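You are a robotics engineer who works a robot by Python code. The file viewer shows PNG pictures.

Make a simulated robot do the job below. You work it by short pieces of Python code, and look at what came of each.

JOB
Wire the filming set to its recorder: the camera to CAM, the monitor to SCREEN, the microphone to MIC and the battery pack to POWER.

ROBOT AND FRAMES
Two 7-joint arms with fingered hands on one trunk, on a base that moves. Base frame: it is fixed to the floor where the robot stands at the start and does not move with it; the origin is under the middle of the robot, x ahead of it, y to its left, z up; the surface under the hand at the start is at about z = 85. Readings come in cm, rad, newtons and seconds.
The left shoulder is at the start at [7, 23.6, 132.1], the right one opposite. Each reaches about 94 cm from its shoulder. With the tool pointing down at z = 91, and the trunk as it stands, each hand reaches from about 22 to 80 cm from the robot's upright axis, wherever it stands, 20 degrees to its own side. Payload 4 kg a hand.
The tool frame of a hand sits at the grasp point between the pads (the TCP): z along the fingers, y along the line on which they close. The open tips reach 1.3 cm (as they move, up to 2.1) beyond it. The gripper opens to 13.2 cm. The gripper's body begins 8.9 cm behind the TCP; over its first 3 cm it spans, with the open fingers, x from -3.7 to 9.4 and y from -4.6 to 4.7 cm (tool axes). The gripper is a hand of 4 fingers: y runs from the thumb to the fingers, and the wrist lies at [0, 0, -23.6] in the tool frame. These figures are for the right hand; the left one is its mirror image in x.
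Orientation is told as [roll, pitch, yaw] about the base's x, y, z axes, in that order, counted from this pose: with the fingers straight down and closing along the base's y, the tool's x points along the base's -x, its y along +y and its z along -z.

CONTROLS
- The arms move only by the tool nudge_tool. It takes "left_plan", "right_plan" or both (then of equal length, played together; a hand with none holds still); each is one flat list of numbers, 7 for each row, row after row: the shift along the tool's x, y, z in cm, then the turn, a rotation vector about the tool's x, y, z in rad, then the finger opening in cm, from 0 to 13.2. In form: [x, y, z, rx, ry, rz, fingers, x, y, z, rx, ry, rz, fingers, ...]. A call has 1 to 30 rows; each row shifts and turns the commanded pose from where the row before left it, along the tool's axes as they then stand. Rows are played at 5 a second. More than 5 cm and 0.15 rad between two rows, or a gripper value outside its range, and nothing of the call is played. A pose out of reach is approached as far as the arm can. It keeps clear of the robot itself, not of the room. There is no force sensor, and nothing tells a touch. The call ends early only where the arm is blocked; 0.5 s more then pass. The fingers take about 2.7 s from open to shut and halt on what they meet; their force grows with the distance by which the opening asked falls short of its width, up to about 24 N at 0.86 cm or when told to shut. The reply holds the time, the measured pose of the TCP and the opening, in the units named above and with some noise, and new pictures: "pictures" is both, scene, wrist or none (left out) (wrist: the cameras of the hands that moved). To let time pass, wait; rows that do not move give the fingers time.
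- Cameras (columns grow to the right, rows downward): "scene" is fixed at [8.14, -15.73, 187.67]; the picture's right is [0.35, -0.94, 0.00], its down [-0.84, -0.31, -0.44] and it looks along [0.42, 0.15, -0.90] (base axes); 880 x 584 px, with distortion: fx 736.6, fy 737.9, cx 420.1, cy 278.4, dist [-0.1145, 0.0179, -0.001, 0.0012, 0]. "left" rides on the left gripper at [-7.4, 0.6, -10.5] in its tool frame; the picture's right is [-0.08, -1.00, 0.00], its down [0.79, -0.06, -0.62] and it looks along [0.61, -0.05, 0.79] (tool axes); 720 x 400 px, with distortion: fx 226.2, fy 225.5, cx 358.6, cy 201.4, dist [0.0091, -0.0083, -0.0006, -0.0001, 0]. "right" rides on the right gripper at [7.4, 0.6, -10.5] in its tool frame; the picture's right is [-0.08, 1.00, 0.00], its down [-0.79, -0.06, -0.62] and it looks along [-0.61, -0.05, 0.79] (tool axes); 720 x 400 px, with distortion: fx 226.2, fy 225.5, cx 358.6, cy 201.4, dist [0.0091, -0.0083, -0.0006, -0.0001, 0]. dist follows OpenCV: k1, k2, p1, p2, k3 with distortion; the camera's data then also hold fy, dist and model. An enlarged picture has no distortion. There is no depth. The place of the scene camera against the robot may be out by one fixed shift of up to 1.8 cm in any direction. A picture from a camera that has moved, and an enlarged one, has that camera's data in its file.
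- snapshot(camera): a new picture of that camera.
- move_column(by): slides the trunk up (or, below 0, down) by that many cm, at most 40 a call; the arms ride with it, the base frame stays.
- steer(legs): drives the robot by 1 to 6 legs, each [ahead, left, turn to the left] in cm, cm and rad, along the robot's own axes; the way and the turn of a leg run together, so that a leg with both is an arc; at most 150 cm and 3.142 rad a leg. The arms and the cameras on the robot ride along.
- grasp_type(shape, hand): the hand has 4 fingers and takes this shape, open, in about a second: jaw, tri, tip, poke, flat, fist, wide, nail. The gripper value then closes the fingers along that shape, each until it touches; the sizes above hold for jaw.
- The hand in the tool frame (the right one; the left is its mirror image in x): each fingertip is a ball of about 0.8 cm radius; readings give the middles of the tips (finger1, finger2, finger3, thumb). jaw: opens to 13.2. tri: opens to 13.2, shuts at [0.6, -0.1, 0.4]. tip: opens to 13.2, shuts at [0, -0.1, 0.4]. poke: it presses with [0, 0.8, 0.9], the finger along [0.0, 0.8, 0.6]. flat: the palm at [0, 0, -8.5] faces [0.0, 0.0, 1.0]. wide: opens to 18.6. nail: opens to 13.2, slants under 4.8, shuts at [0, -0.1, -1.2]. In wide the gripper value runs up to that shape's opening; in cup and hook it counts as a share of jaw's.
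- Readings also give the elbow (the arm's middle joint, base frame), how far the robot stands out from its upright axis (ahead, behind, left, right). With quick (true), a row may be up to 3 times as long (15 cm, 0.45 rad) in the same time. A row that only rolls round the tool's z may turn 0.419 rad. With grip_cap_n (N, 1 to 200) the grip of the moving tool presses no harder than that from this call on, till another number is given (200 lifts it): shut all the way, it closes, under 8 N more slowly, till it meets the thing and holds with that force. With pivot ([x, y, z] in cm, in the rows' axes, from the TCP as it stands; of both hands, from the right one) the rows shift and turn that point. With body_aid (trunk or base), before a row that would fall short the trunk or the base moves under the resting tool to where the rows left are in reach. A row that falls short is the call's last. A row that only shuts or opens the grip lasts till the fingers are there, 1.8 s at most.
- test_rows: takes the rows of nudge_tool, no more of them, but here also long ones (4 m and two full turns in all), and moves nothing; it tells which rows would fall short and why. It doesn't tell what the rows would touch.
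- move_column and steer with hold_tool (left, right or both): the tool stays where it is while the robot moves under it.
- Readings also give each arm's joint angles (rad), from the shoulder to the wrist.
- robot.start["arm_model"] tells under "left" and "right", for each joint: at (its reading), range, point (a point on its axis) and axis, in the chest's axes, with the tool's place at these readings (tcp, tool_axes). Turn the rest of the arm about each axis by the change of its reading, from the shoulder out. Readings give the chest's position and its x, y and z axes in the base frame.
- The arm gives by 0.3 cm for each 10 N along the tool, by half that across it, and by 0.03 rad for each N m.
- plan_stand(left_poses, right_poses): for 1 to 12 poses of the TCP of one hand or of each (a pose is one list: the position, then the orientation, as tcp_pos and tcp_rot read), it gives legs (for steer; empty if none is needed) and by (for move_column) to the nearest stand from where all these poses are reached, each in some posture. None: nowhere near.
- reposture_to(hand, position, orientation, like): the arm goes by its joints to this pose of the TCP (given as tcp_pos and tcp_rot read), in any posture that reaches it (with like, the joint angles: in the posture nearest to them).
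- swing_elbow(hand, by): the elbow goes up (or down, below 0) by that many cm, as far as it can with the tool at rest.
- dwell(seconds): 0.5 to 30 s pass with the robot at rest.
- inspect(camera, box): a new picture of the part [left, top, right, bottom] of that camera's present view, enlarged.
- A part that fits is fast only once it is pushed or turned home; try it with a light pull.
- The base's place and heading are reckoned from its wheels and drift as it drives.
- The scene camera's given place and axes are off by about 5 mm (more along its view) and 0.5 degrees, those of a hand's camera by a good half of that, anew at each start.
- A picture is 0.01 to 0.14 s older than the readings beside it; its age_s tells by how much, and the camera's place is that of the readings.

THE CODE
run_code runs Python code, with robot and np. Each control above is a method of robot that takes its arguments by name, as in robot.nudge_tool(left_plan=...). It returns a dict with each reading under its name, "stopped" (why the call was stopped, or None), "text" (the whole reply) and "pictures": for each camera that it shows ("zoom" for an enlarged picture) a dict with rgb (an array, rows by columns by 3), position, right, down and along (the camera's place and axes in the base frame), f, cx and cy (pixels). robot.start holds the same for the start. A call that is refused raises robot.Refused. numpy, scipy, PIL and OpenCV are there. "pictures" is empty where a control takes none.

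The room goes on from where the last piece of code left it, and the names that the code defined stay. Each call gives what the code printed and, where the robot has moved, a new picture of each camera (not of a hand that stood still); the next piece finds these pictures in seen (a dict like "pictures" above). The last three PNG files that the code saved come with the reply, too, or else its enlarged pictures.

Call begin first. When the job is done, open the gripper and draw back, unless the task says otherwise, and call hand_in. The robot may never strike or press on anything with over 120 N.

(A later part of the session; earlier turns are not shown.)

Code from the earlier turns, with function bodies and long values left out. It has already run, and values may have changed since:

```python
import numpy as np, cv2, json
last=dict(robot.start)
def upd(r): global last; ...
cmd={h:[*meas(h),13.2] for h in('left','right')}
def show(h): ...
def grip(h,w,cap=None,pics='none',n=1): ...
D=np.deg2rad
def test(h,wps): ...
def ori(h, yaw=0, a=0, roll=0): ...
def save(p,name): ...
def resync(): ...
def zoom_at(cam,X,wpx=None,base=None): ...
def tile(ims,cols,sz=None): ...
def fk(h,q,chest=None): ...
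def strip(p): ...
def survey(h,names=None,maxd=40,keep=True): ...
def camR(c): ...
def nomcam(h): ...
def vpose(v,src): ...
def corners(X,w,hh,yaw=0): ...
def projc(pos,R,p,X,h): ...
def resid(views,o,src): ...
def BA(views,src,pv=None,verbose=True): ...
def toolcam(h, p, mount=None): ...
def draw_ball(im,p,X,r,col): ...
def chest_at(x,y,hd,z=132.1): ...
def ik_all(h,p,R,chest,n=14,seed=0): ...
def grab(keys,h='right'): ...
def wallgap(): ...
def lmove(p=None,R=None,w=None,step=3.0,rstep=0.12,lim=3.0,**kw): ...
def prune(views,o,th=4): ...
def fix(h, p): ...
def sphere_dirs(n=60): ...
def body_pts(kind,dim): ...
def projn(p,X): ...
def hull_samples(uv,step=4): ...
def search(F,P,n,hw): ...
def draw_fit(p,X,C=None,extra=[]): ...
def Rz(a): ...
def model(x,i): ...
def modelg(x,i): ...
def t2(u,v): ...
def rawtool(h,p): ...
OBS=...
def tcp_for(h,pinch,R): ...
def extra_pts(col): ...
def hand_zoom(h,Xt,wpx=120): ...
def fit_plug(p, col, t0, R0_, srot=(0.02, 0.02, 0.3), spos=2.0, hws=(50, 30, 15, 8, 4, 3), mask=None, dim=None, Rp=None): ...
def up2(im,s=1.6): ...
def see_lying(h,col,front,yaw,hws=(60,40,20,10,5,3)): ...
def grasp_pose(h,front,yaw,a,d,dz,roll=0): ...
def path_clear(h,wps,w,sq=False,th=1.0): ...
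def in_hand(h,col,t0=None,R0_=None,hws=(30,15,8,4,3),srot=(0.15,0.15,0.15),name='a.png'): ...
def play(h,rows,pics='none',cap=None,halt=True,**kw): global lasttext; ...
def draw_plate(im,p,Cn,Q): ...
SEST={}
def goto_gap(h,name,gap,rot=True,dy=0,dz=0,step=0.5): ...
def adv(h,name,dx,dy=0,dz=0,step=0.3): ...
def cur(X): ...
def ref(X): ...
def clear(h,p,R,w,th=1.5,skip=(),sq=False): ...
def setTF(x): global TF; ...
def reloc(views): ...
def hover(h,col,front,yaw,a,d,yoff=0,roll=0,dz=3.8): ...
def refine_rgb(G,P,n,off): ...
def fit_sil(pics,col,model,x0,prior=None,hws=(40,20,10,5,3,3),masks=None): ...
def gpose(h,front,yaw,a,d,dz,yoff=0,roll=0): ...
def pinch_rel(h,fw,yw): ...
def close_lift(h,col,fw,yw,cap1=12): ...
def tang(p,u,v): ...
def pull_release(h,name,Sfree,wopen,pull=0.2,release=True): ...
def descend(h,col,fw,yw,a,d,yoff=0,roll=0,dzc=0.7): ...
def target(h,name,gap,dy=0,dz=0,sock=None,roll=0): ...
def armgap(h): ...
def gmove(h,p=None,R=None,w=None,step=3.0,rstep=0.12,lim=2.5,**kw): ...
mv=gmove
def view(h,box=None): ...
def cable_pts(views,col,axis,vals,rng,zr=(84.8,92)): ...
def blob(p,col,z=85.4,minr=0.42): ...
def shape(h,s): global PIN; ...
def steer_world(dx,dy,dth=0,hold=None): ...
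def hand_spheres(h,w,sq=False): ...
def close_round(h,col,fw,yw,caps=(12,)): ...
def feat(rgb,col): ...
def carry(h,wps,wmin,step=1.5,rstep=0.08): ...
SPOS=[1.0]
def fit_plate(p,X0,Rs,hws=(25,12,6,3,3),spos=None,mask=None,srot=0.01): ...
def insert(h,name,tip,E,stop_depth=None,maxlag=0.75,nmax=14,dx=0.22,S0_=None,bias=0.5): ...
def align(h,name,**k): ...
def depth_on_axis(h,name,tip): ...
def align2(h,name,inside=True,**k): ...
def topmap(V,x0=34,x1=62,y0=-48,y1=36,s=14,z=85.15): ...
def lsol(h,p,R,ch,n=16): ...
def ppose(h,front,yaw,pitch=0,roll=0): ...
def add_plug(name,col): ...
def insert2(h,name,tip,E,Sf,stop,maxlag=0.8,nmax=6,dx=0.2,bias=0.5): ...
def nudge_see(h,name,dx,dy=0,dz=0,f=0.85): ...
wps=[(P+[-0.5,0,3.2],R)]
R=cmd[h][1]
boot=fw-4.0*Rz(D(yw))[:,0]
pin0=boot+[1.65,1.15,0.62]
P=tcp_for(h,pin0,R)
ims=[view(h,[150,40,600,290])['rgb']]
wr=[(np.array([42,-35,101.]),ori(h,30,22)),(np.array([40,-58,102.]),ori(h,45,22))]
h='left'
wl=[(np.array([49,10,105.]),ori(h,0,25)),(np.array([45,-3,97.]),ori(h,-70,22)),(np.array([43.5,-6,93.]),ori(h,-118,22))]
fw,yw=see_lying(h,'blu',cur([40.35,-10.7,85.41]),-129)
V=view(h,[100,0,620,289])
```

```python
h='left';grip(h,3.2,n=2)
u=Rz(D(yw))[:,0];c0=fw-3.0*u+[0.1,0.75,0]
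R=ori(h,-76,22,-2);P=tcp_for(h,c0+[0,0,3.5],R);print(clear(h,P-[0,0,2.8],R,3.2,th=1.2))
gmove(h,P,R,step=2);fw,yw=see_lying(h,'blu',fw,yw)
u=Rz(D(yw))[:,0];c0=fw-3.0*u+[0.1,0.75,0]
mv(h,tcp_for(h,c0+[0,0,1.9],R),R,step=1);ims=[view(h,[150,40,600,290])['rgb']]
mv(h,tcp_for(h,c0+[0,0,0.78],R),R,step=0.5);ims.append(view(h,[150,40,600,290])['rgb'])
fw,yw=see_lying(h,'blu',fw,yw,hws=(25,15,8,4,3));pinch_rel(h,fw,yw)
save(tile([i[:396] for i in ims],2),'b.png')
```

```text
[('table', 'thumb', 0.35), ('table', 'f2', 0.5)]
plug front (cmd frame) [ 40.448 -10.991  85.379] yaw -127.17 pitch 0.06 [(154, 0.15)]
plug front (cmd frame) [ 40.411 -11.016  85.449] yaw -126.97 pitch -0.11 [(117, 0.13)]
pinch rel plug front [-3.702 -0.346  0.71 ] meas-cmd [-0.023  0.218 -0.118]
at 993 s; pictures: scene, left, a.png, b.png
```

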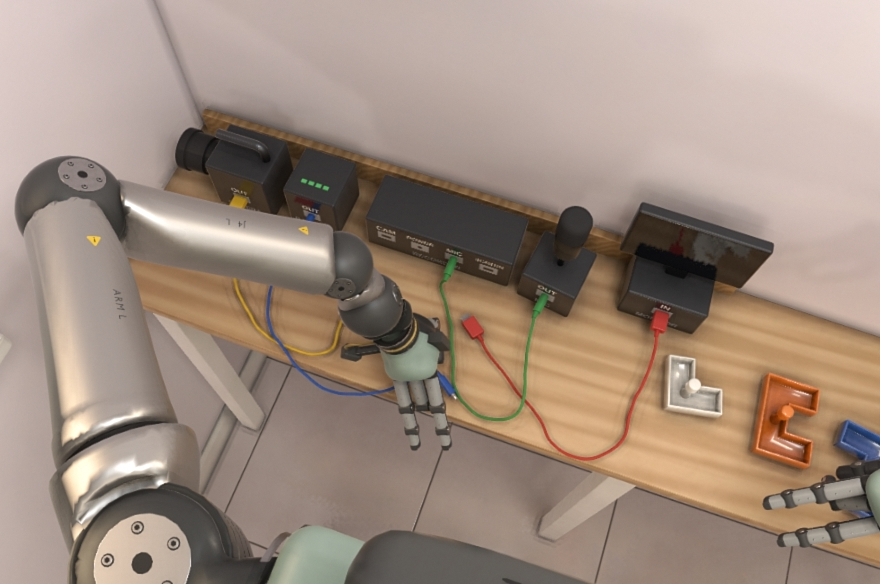

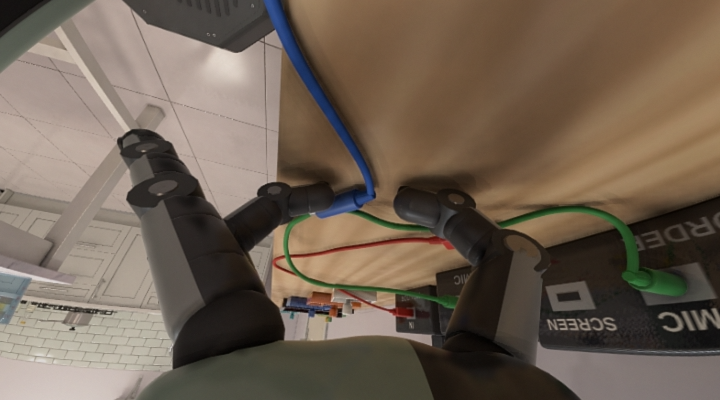

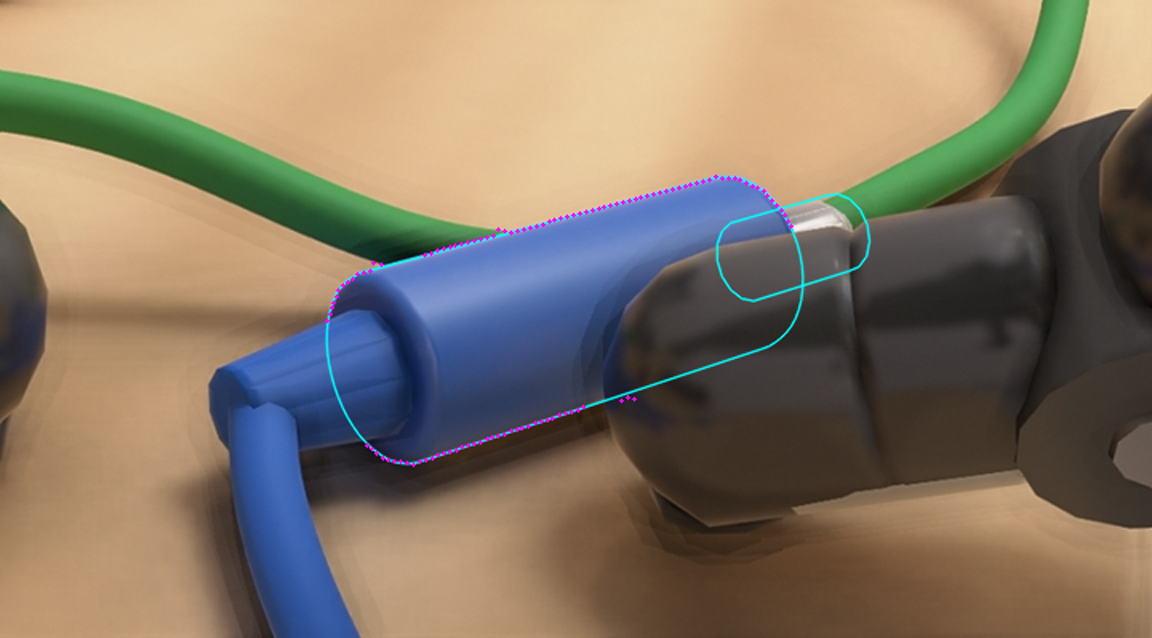

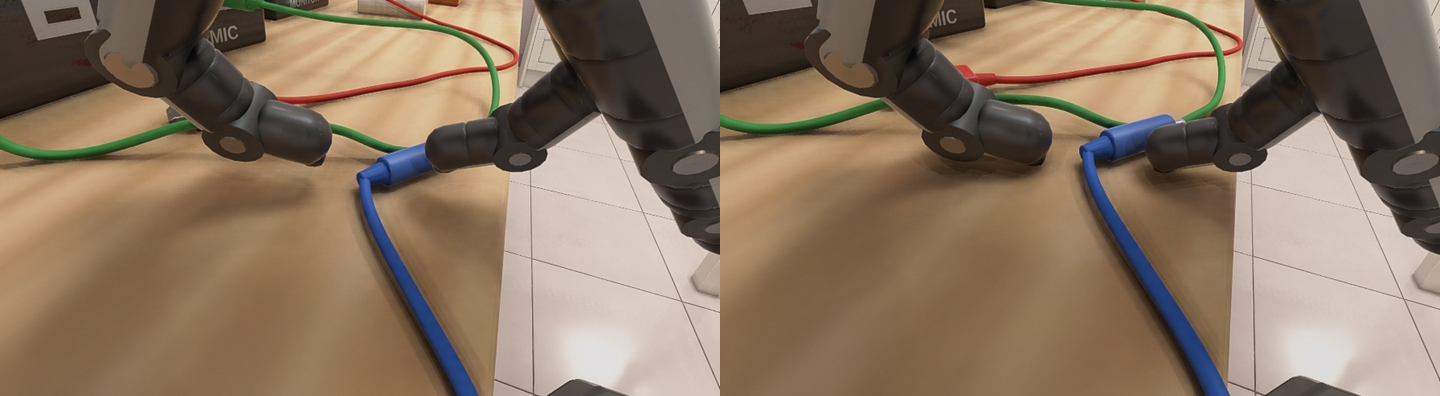

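```python
h='left'
P,R=gpose(h,fw,yw,22,2.7,0.72,yoff=27,roll=-2);mv(h,P,R,step=0.3,rstep=0.06)
P,R=gpose(h,fw,yw,22,1.9,0.72,yoff=3,roll=-2);mv(h,P,R,step=0.3,rstep=0.06)
fw,yw=see_lying(h,'blu',fw,yw,hws=(40,25,15,8,4,3));pinch_rel(h,fw,yw)
save(view(h,[150,40,600,290])['rgb'],'b.png');print(last['left_fingertips'])
```

```text
plug front (cmd frame) [ 40.389 -11.165  85.408] yaw -127.17 pitch 0.23 [(147, 0.32)]
pinch rel plug front [-2.032 -0.08   0.761] meas-cmd [-0.138  0.189  0.032]
[[-2.37, 10.16, -1.06], [0.0, 2.43, -1.12], [2.27, 10.27, -1.16], [-0.09, -2.51, -1.21]]
at 999 s; pictures: scene, left, a.png, b.png
```

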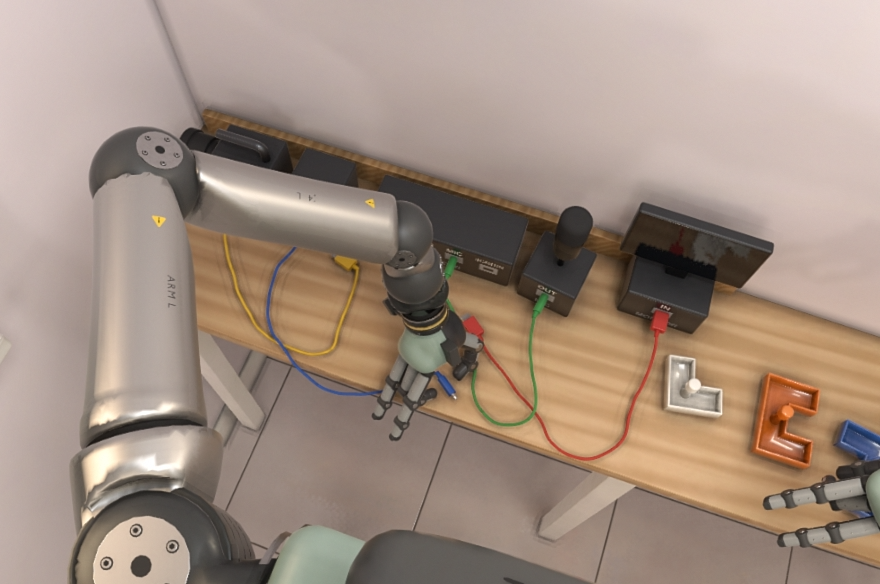

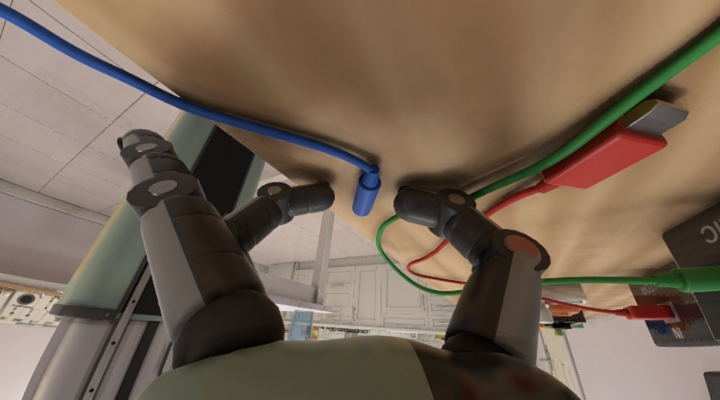

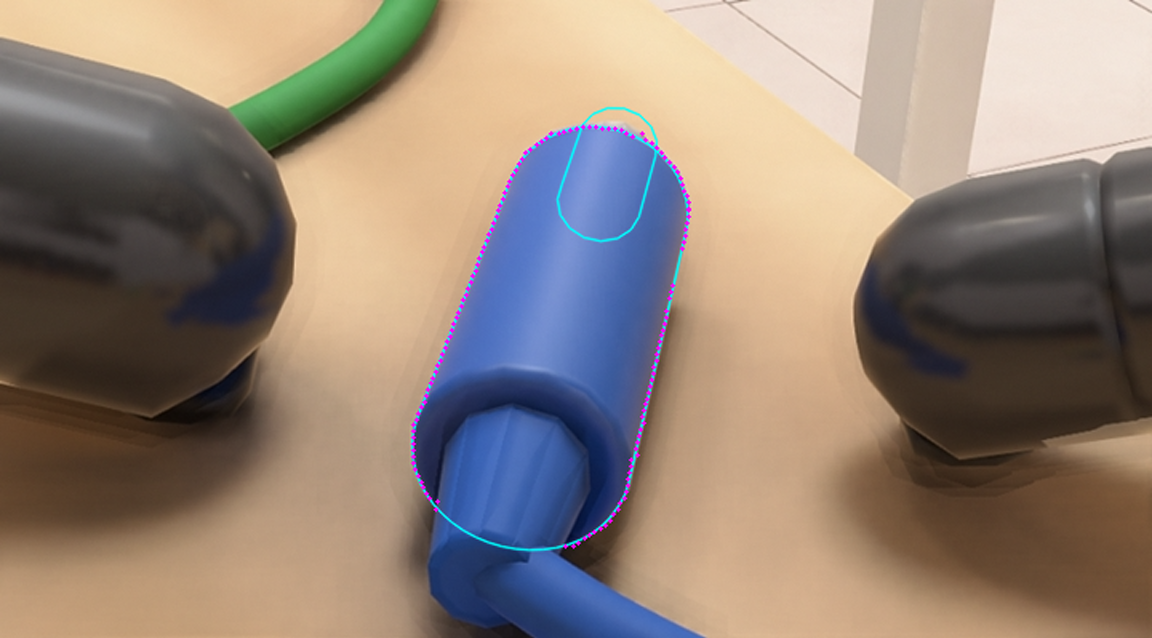

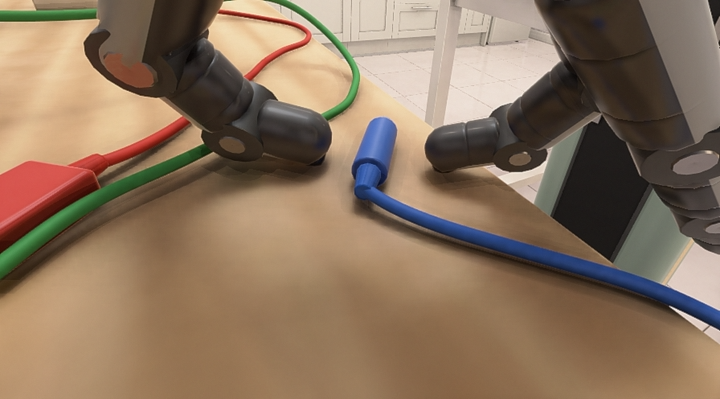

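```python
h='left'
grip(h,2.3,n=2)
P,R=gpose(h,fw,yw,22,2.15,0.40,roll=-1);mv(h,P,R,step=0.3)
fw,yw=see_lying(h,'blu',fw,yw,hws=(25,15,8,4,3));v=pinch_rel(h,fw,yw)
if v[2]<0.5:
    mv(h,cmd[h][0]-[0,0,0.15],step=0.3);fw,yw=see_lying(h,'blu',fw,yw,hws=(25,15,8,4,3));v=pinch_rel(h,fw,yw)
close_round(h,'blu',fw,yw,caps=(10,))
```

```text
plug front (cmd frame) [ 40.35  -11.102  85.21 ] yaw -127.2 pitch 0.12 [(150, 0.25)]
pinch rel plug front [-2.123  0.069  0.598] meas-cmd [-0.002  0.194  0.185]
0.73 [[-2.23, 9.19, -0.35], [0.0, 0.96, -1.12], [2.36, 9.23, -0.39], [0.0, -1.58, -1.32]]
in hand [ 1.705 -0.253  0.122] pinch in plug frame [-2.066 -0.204  0.567] world rpy [  -0.001    0.111 -128.287] [(81, 0.39)]
0.57 [[-2.26, 9.0, -0.24], [0.01, 0.96, -1.1], [2.27, 9.12, -0.39], [0.0, -1.58, -1.32]]
in hand [ 1.661 -0.239  0.158] pinch in plug frame [-2.043 -0.192  0.602] world rpy [  -0.002    0.533 -128.424] [(100, 0.48)]
10 0.53 [[-2.27, 8.45, 0.0], [0.06, 0.84, -0.95], [2.27, 8.46, -0.07], [0.0, -1.58, -1.32]]
in hand [ 1.674 -0.246  0.186] pinch in plug frame [-2.064 -0.194  0.632] world rpy [  -0.001    0.289 -128.265] [(95, 0.47)]
at 1009 s; pictures: scene, left, a.png, b.png
```

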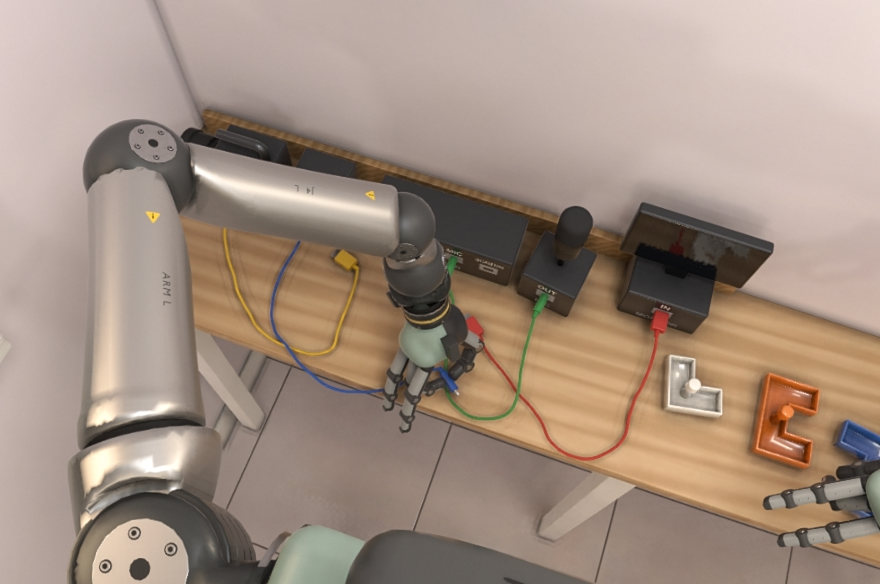

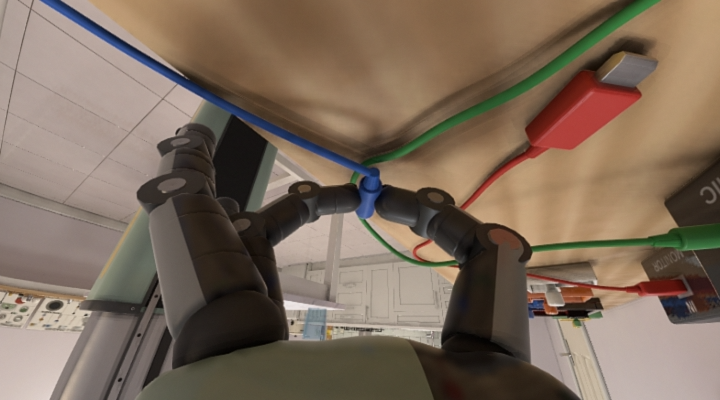

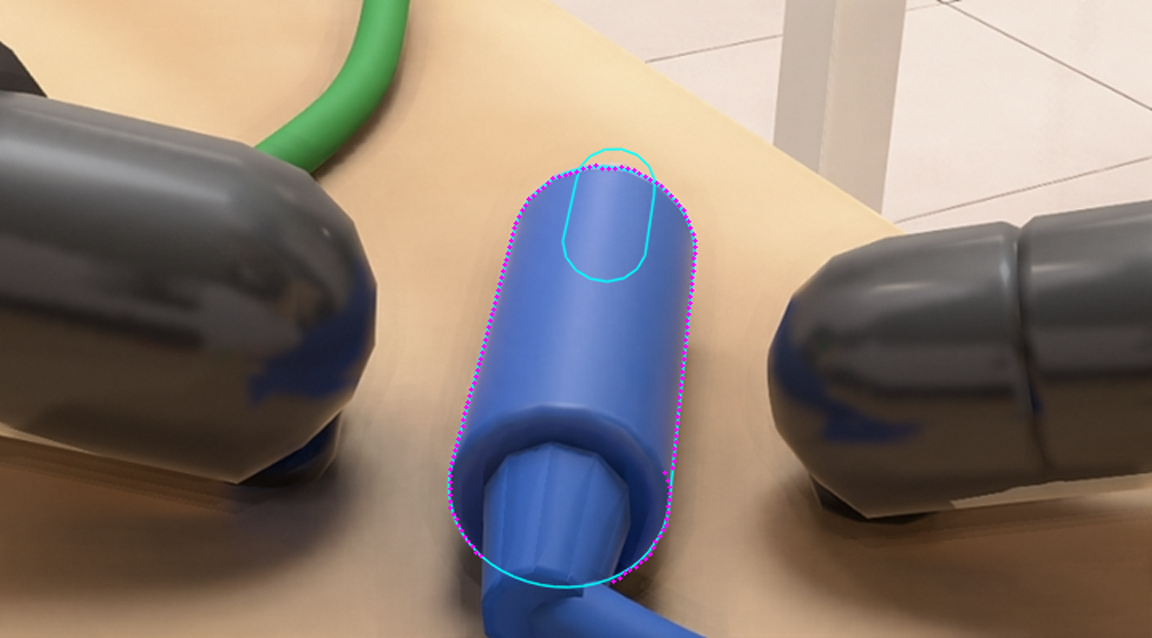

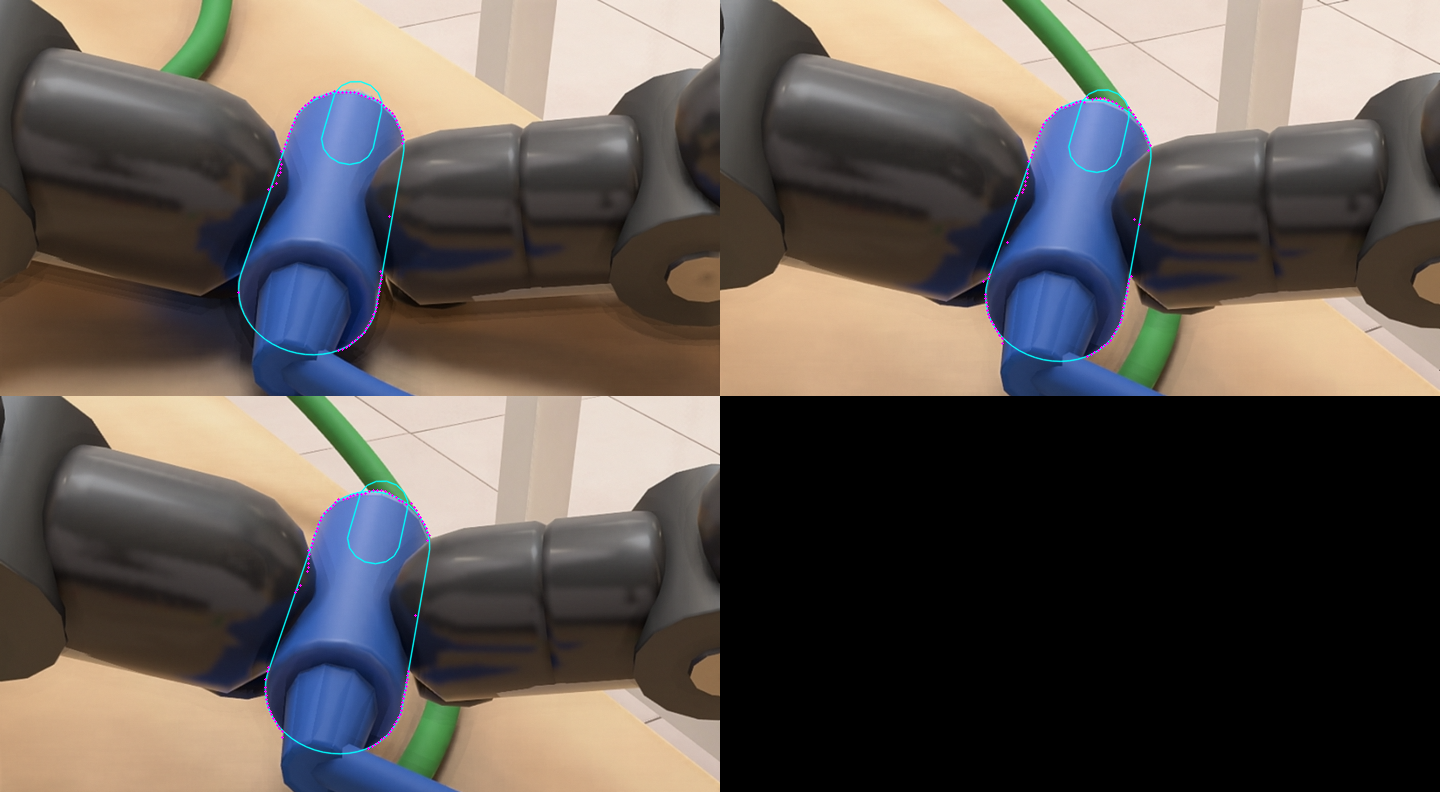

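```python
h='left'
OBS['yelR']=([53,10,84.82],[56.5,15,86.2],0)
for roll in(-34,-38,-41,-44):
    p_,R_=target(h,'POWER',-1.35,roll=roll);print(roll,clear(h,p_,R_,0.6,th=1.5,sq=True),clear(h,p_,R_,2.0,th=1.0))
wps=[ppose(h,[42,-8,91],-110),ppose(h,[46,-3,92.5],-60,roll=-8),ppose(h,[52,0.5,91.5],-12,roll=-30),target(h,'POWER',3.0,dz=0.8,roll=-40)]
path_clear(h,wps,0.6,sq=True,th=2);r=test(h,wps)
ch=(np.array(last['chest position']),np.array(last['chest axes']).T);lsol(h,*wps[-1],ch,n=10)
```

```text
-34 [('rec', 'thumb', 0.77), ('rec', 'f2', 0.78), ('rec', 'f3', 0.21)] [('rec', 'thumb', 0.78), ('rec', 'f2', 0.76)]
-38 [('rec', 'thumb', 0.77), ('rec', 'f2', 0.78), ('rec', 'f3', 0.66)] [('rec', 'thumb', 0.78), ('rec', 'f2', 0.76)]
-41 [('rec', 'thumb', 0.77), ('rec', 'f2', 0.78), ('rec', 'f3', 0.98)] [('rec', 'thumb', 0.78), ('rec', 'f2', 0.76)]
-44 [('rec', 'thumb', 0.77), ('rec', 'f2', 0.78), ('rec', 'f3', 1.28)] [('rec', 'thumb', 0.78), ('rec', 'f2', 0.76)]
path clearance {('table', 'f1'): 0.44}
every row is in reach
left fingertips at the last pose, as now bent (base frame): [[51.8, -6.4, 94.4], [53.5, 0.5, 90.7], [56.1, -5.3, 95.6], [53.3, 2.5, 89.3]]
   [ 0.38 -0.37  0.63  1.78  0.77 -1.98 -2.66] [ 21.  -9. 102.]
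   [ 0.38 -0.37  0.63  1.78  0.77 -1.98 -2.66] [ 21.  -9. 102.]
at 1009 s; pictures: scene
```

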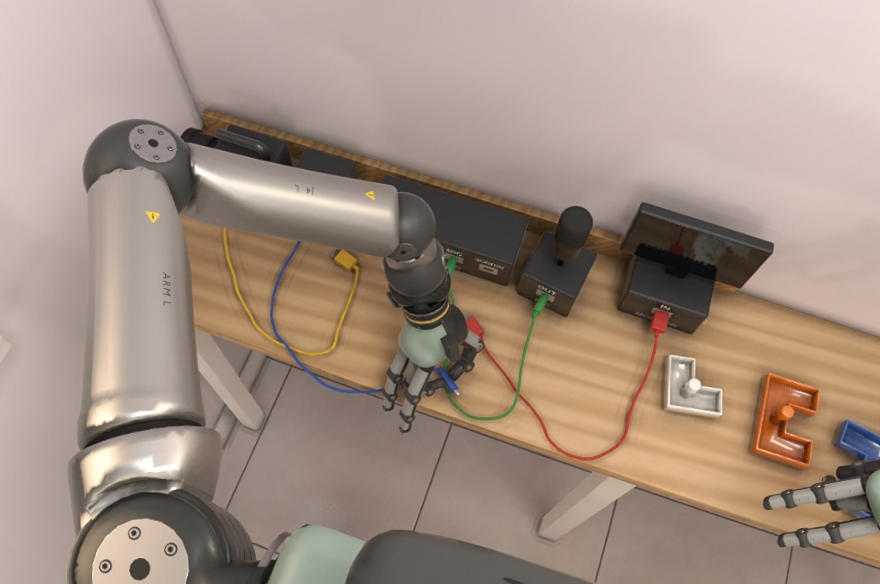

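```python
h='left';name='POWER'
carry(h,wps,0.35)
in_hand(h,'blu',name=None)
SEST.pop((h,name),None);tip,E=align(h,name);show(h)
```

```text
[42.3 -6.4 90.5] w 0.53 gap 13.1 [31.47, 25.67, 132.88]
[44.9 -1.8 92.1] w 0.53 gap 8.0 [25.72, 30.96, 131.72]
[50.3  0.4 91.2] w 0.53 gap 5.7 [21.8, 33.11, 129.18]
[53.9  0.3 89.4] w 0.54 gap 6.2 [22.18, 32.3, 127.06]
in hand [ 1.687 -0.287  0.26 ] pinch in plug frame [-2.108 -0.202  0.689] world rpy [-39.997   0.693  -0.119] [(106, 0.52)]
tip rel socket [-3.078  0.314  0.672] rpy [-39.994   0.411   0.83 ] | sock cmd [59.588  0.474 88.838] pinch [-2.14  -0.204  0.714] [(95, 0.47)] (array([35, 23, 17, 34]), 0.1)
   meas-cmd [-0.038  0.376 -0.094] [ 0.056 -0.243 -0.185] w 0.54
left pos [53.88  0.72 89.34] rot [0.751, 0.281, -2.879] w 0.54 cmd [53.918  0.344 89.434] j [1.358, 1.171, -1.977, 1.822, -0.281, 0.122, 0.719] elb [22.13, 32.88, 127.48] t 1026.6
at 1027 s; pictures: scene, left, a.png
```

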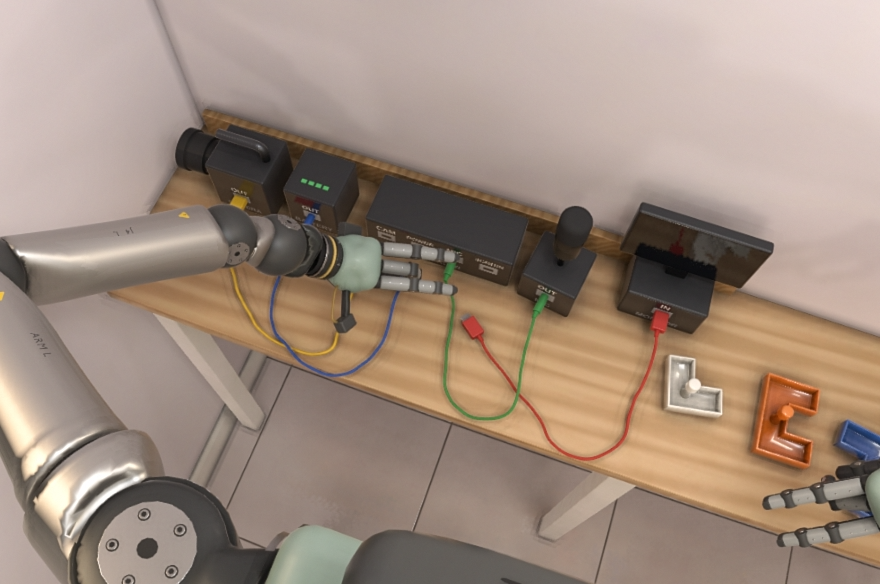

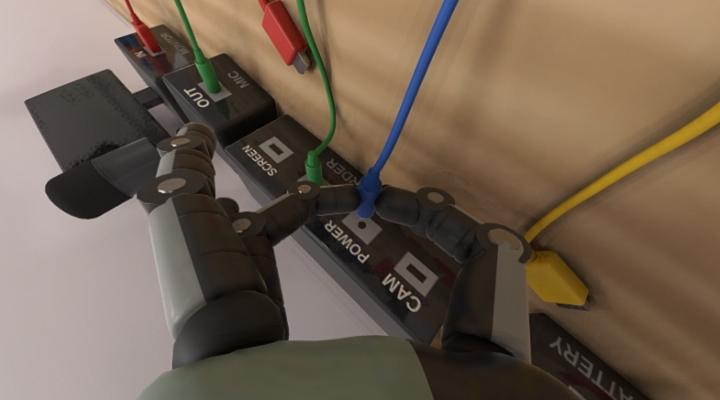

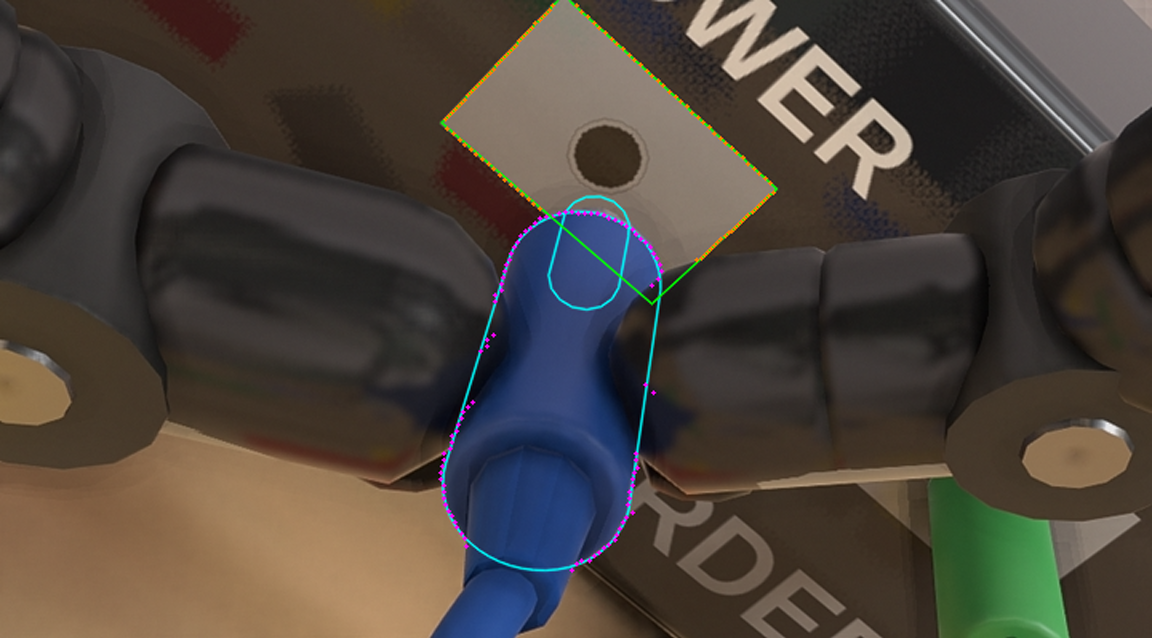

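```python
h='left';name='POWER'
goto_gap(h,name,1.4,dz=0.1);tip,E=align(h,name)
grip(h,0,cap=17,n=3);upd(robot.dwell(seconds=1))
goto_gap(h,name,0.5);tip,E=align(h,name)
```

```text
tip rel socket [-1.439 -0.001  0.061] rpy [-39.997  -0.258  -0.126] | sock cmd [59.576  0.489 88.925] pinch [-2.086 -0.198  0.675] [(96, 0.45)] (array([33, 17, 17, 31]), 0.11)
   meas-cmd [-0.187  0.252 -0.103] [0.227 0.618 0.32 ] w 0.54
tip rel socket [-0.4   -0.035  0.131] rpy [-39.997   0.075   0.56 ] | sock cmd [59.421  0.581 88.813] pinch [-2.029 -0.203  0.64 ] [(90, 0.48)] (array([36,  0,  8, 36]), 0.09)
   meas-cmd [-0.096  0.188 -0.023] [0.221 0.168 0.1  ] w 0.48
at 1033 s; pictures: scene, left, a.png
```

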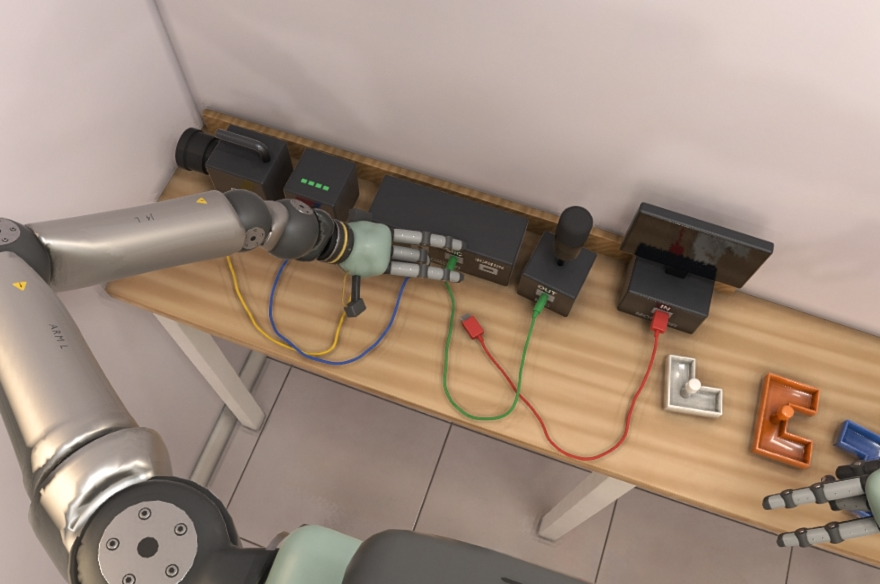

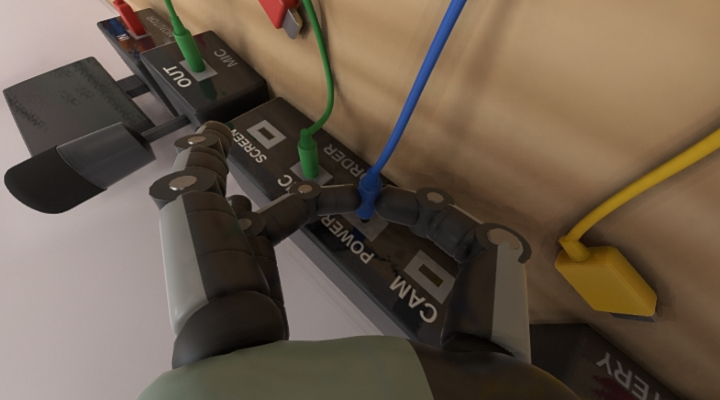

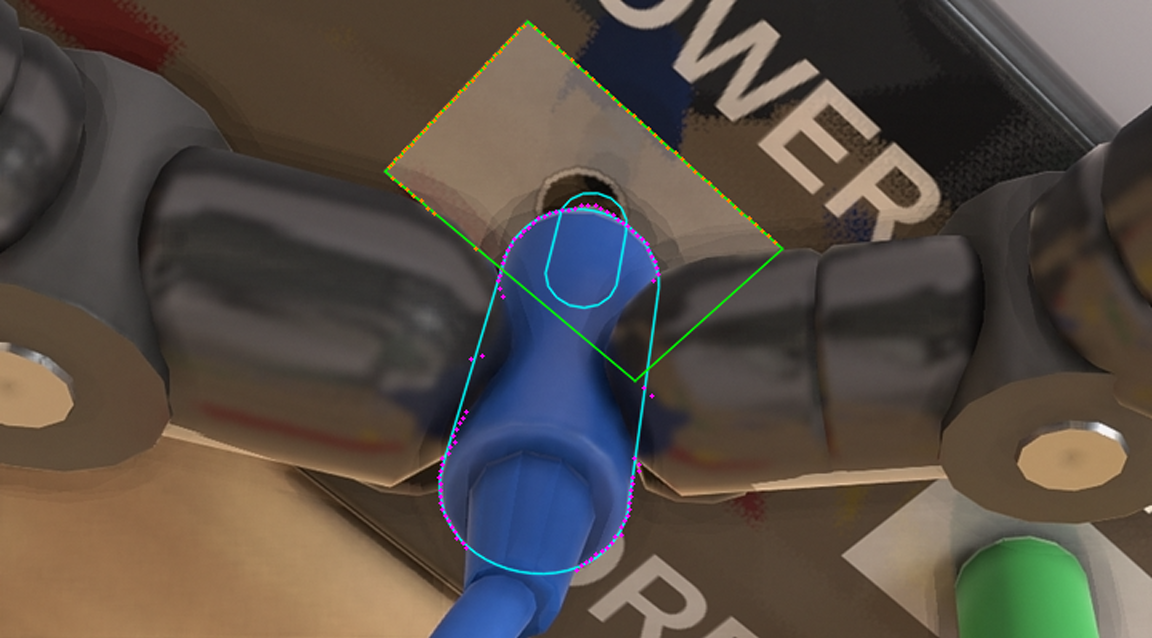

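```python
h='left';name='POWER'
tip,E,Sf=insert(h,name,tip,E,stop_depth=0.3,nmax=6,maxlag=0.5)
```

```text
step 0.28 0.03 -0.12 lag before 0.0
tip rel socket [-0.122 -0.018  0.001] rpy [-39.997  -0.279   0.884] | sock cmd [59.447  0.6   88.822] pinch [-2.048 -0.204  0.665] [(92, 0.36)] (array([36,  1,  8, 36]), 0.07)
   meas-cmd [-0.007  0.147  0.107] [0.221 0.168 0.1  ] w 0.48
step 0.22 0.02 -0.0 lag before 0.03
tip rel socket [-0.062  0.04   0.043] rpy [-39.998  -1.223   0.976] | sock cmd [59.592  0.571 88.839] pinch [-2.023 -0.202  0.65 ] [(92, 0.37)] (array([35,  1,  3, 36]), 0.08)
   meas-cmd [-0.067  0.212 -0.012] [0.221 0.168 0.1  ] w 0.48
step 0.22 -0.04 -0.04 lag before 0.17
tip rel socket [0.04  0.039 0.041] rpy [-39.993  -1.552   0.764] | sock cmd [59.697  0.525 88.837] pinch [-2.009 -0.193  0.629] [(92, 0.33)] (array([35,  0,  1, 36]), 0.07)
   meas-cmd [-0.156  0.164 -0.129] [0.339 0.095 0.028] w 0.48
step 0.22 -0.04 -0.04 lag before 0.28
tip rel socket [0.186 0.038 0.041] rpy [-40.014  -1.956   1.454] | sock cmd [59.743  0.529 88.82 ] pinch [-1.974 -0.196  0.62 ] [(92, 0.33)] (array([34,  0,  1, 36]), 0.06)
   meas-cmd [-0.216  0.236 -0.068] [0.196 0.265 0.1  ] w 0.45
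step 0.22 0.05 0.06 lag before 0.32
tip rel socket [ 0.43   0.013 -0.018] rpy [-39.989  -1.146   0.528] | sock cmd [59.721  0.566 88.913] pinch [-1.987 -0.19   0.605] [(90, 0.4)] (array([32,  0,  0, 34]), 0.06)
   meas-cmd [-0.406  0.196  0.032] [ 0.172  0.362 -0.1  ] w 0.45
reached depth
lag [ 0.299 -0.011  0.1  ]
at 1039 s; pictures: scene, left, a.png
```

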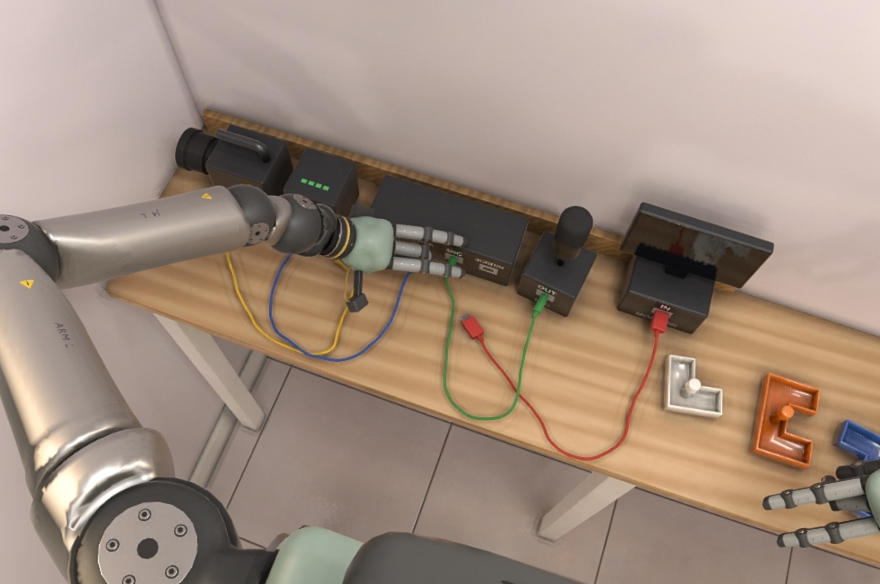

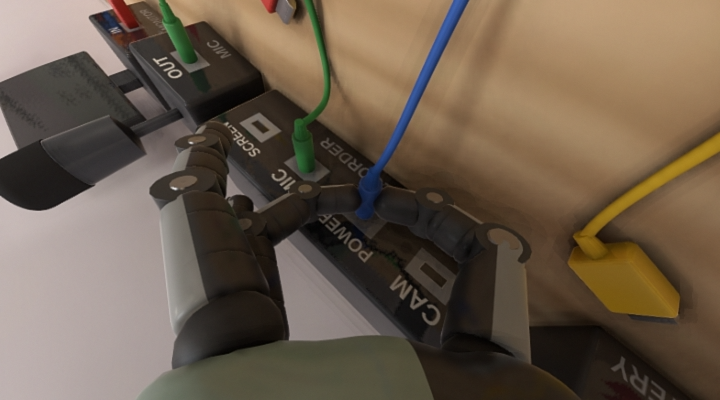

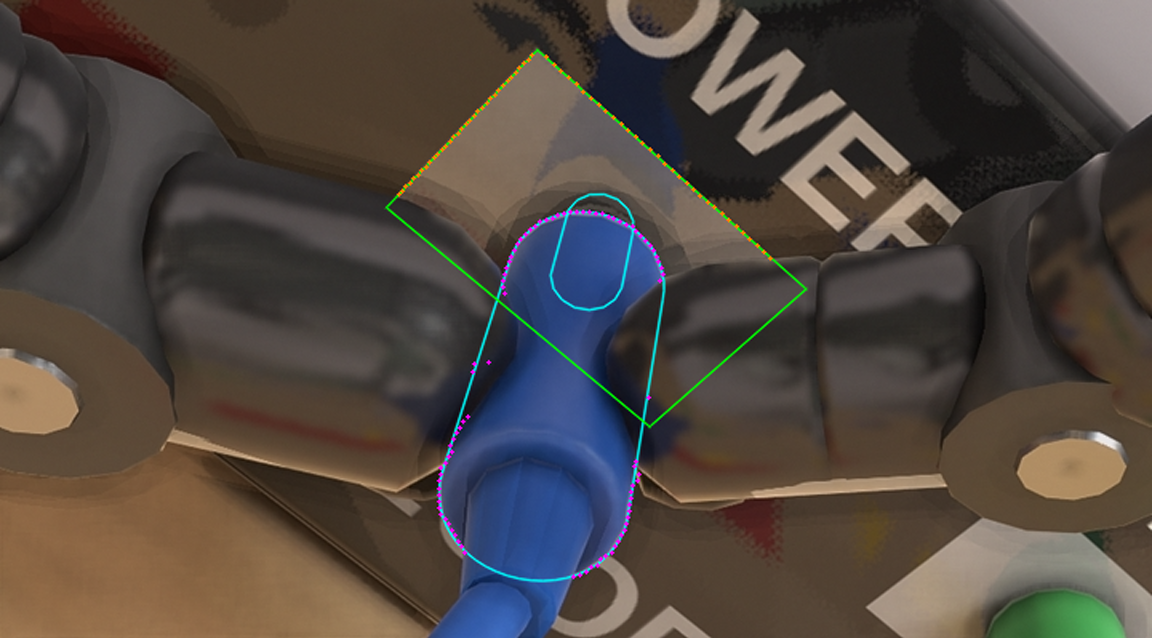

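```python
h='left';name='POWER'
tip,E=insert2(h,name,tip,E,Sf,0.86,maxlag=0.85,nmax=6)
```

```text
step 0.2 0.02 0.02 lag before 0.3
tip rel socket [0.417 0.028 0.019] rpy [-39.995  -2.523   0.715] | sock cmd [59.871  0.582 88.982] pinch [-1.911 -0.185  0.59 ] [(91, 0.39)] (array([32,  1,  0, 34]), 0.06)
   meas-cmd [-0.437  0.221 -0.082] [ 0.172  0.362 -0.1  ] w 0.46
   => depth on axis 0.478
step 0.2 0.02 0.07 lag before 0.39
tip rel socket [ 0.554  0.02  -0.004] rpy [-39.977  -1.838   0.233] | sock cmd [59.925  0.584 89.04 ] pinch [-1.91  -0.185  0.596] [(91, 0.33)] (array([30,  0,  0, 31]), 0.04)
   meas-cmd [-0.487  0.25  -0.175] [0.19  0.676 0.027] w 0.46
   => depth on axis 0.567
step 0.2 0.01 0.05 lag before 0.49
tip rel socket [ 0.73  -0.003 -0.055] rpy [-39.973  -1.811   0.096] | sock cmd [59.92   0.608 89.139] pinch [-1.881 -0.183  0.594] [(91, 0.41)] (array([29,  1,  1, 30]), 0.05)
   meas-cmd [-0.717  0.245 -0.352] [ 0.284  0.7   -0.045] w 0.45
   => depth on axis 0.630
step 0.2 0.0 0.04 lag before 0.6
tip rel socket [0.771 0.036 0.056] rpy [-39.957  -0.607  -0.665] | sock cmd [60.072  0.538 89.019] pinch [-1.89  -0.183  0.586] [(90, 0.35)] (array([26,  0,  1, 25]), 0.06)
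   meas-cmd [-0.457  0.254 -0.287] [ 0.216  0.579 -0.273] w 0.45
   => depth on axis 0.905
reached depth
lag [ 0.518 -0.001  0.264]
at 1043 s; pictures: scene, left, a.png
```

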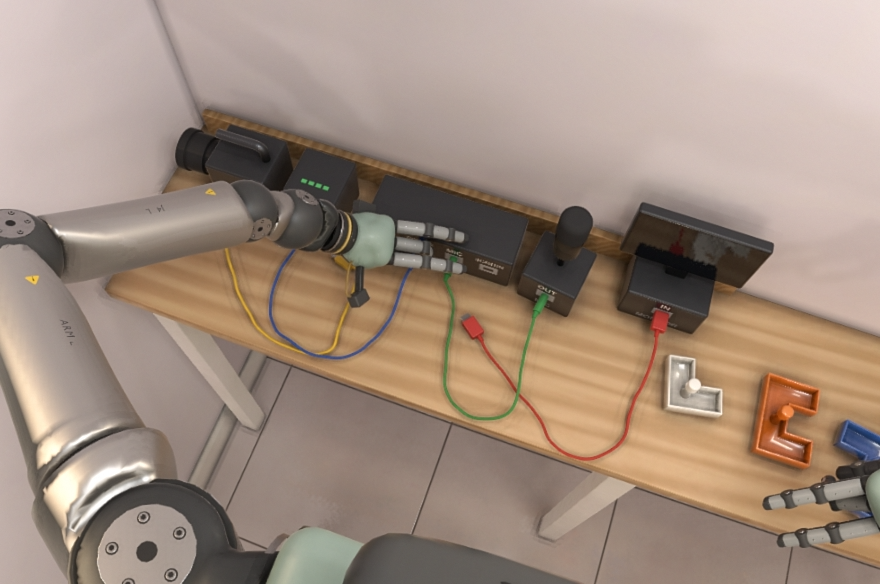

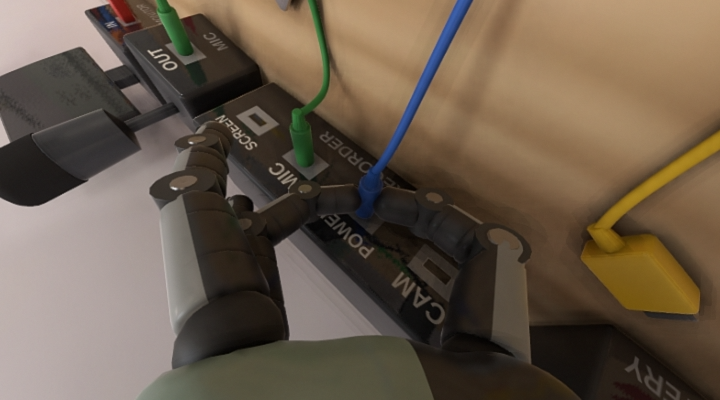

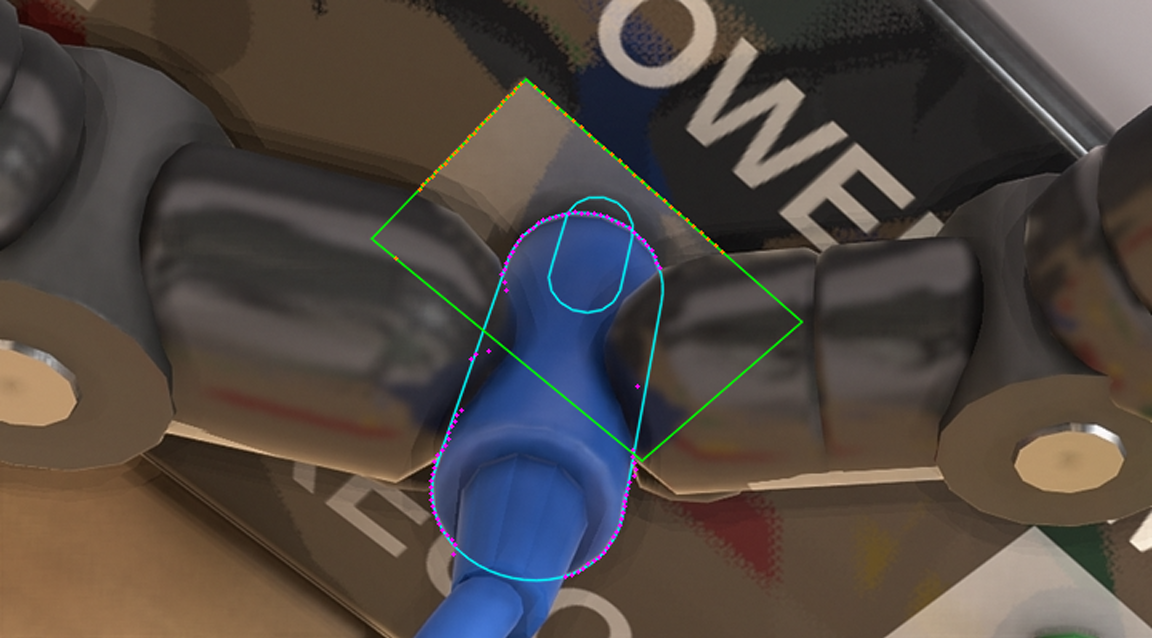

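```python
h='left';name='POWER';SPOS[0]=0.12
tip,E=nudge_see(h,name,0.18,0,-0.05)
tip,E=nudge_see(h,name,-0.7,0,-0.15)
tip,E=nudge_see(h,name,-0.28)
tip,E=nudge_see(h,name,0.5)
ok=tip[0]>0.85
if ok:
    adv(h,name,-0.2);grip(h,2.1,n=3);upd(robot.dwell(seconds=0.7));tip,E=align2(h,name,hws=(14,8,5,3,3))
SPOS[0]=1.0
```

```text
tip rel socket [0.87  0.03  0.041] rpy [-39.961  -0.966  -0.322] | sock cmd [60.116  0.568 89.018] pinch [-1.847 -0.178  0.569] [(91, 0.28)] (array([26,  0,  0, 23]), 0.04)
   meas-cmd [-0.627  0.147 -0.287] [ 0.309  0.603 -0.245] w 0.45
   => depth on axis 0.971
   lag [0.593 0.021 0.249]
tip rel socket [ 1.011  0.009 -0.018] rpy [-39.968  -0.987   0.066] | sock cmd [59.403  0.581 88.846] pinch [-1.973 -0.206  0.655] [(91, 0.34)] (array([26,  0,  1, 25]), 0.05)
   meas-cmd [0.053 0.108 0.013] [0.221 0.168 0.2  ] w 0.45
   => depth on axis 0.989
   lag [ 0.004 -0.005  0.024]
tip rel socket [ 1.074  0.003 -0.042] rpy [-39.978  -1.289   0.588] | sock cmd [59.155  0.591 88.848] pinch [-2.061 -0.211  0.703] [(88, 0.3)] (array([26,  0,  1, 26]), 0.06)
   meas-cmd [0.193 0.135 0.073] [ 0.11  -0.17   0.145] w 0.44
   => depth on axis 1.003
   lag [-0.195 -0.01   0.005]
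tip rel socket [ 0.995  0.019 -0.008] rpy [-39.989  -1.653   1.013] | sock cmd [59.695  0.601 88.856] pinch [-2.016 -0.204  0.676] [(92, 0.31)] (array([27,  0,  1, 27]), 0.05)
   meas-cmd [-0.287  0.111  0.043] [0.265 0.386 0.128] w 0.45
   => depth on axis 1.000
   lag [0.268 0.025 0.046]
tip rel socket [0.893 0.033 0.029] rpy [-39.981  -1.652   0.722] | sock cmd [59.583  0.557 88.857] pinch [-2.005 -0.167  0.658] [(134, 0.19)] (array([34, 21, 10, 36]), 0.11)
   meas-cmd [ 0.013  0.069 -0.047] [0.221 0.168 0.4  ] w 2.25
   => depth on axis 0.977
at 1051 s; pictures: scene, left, a.png
```

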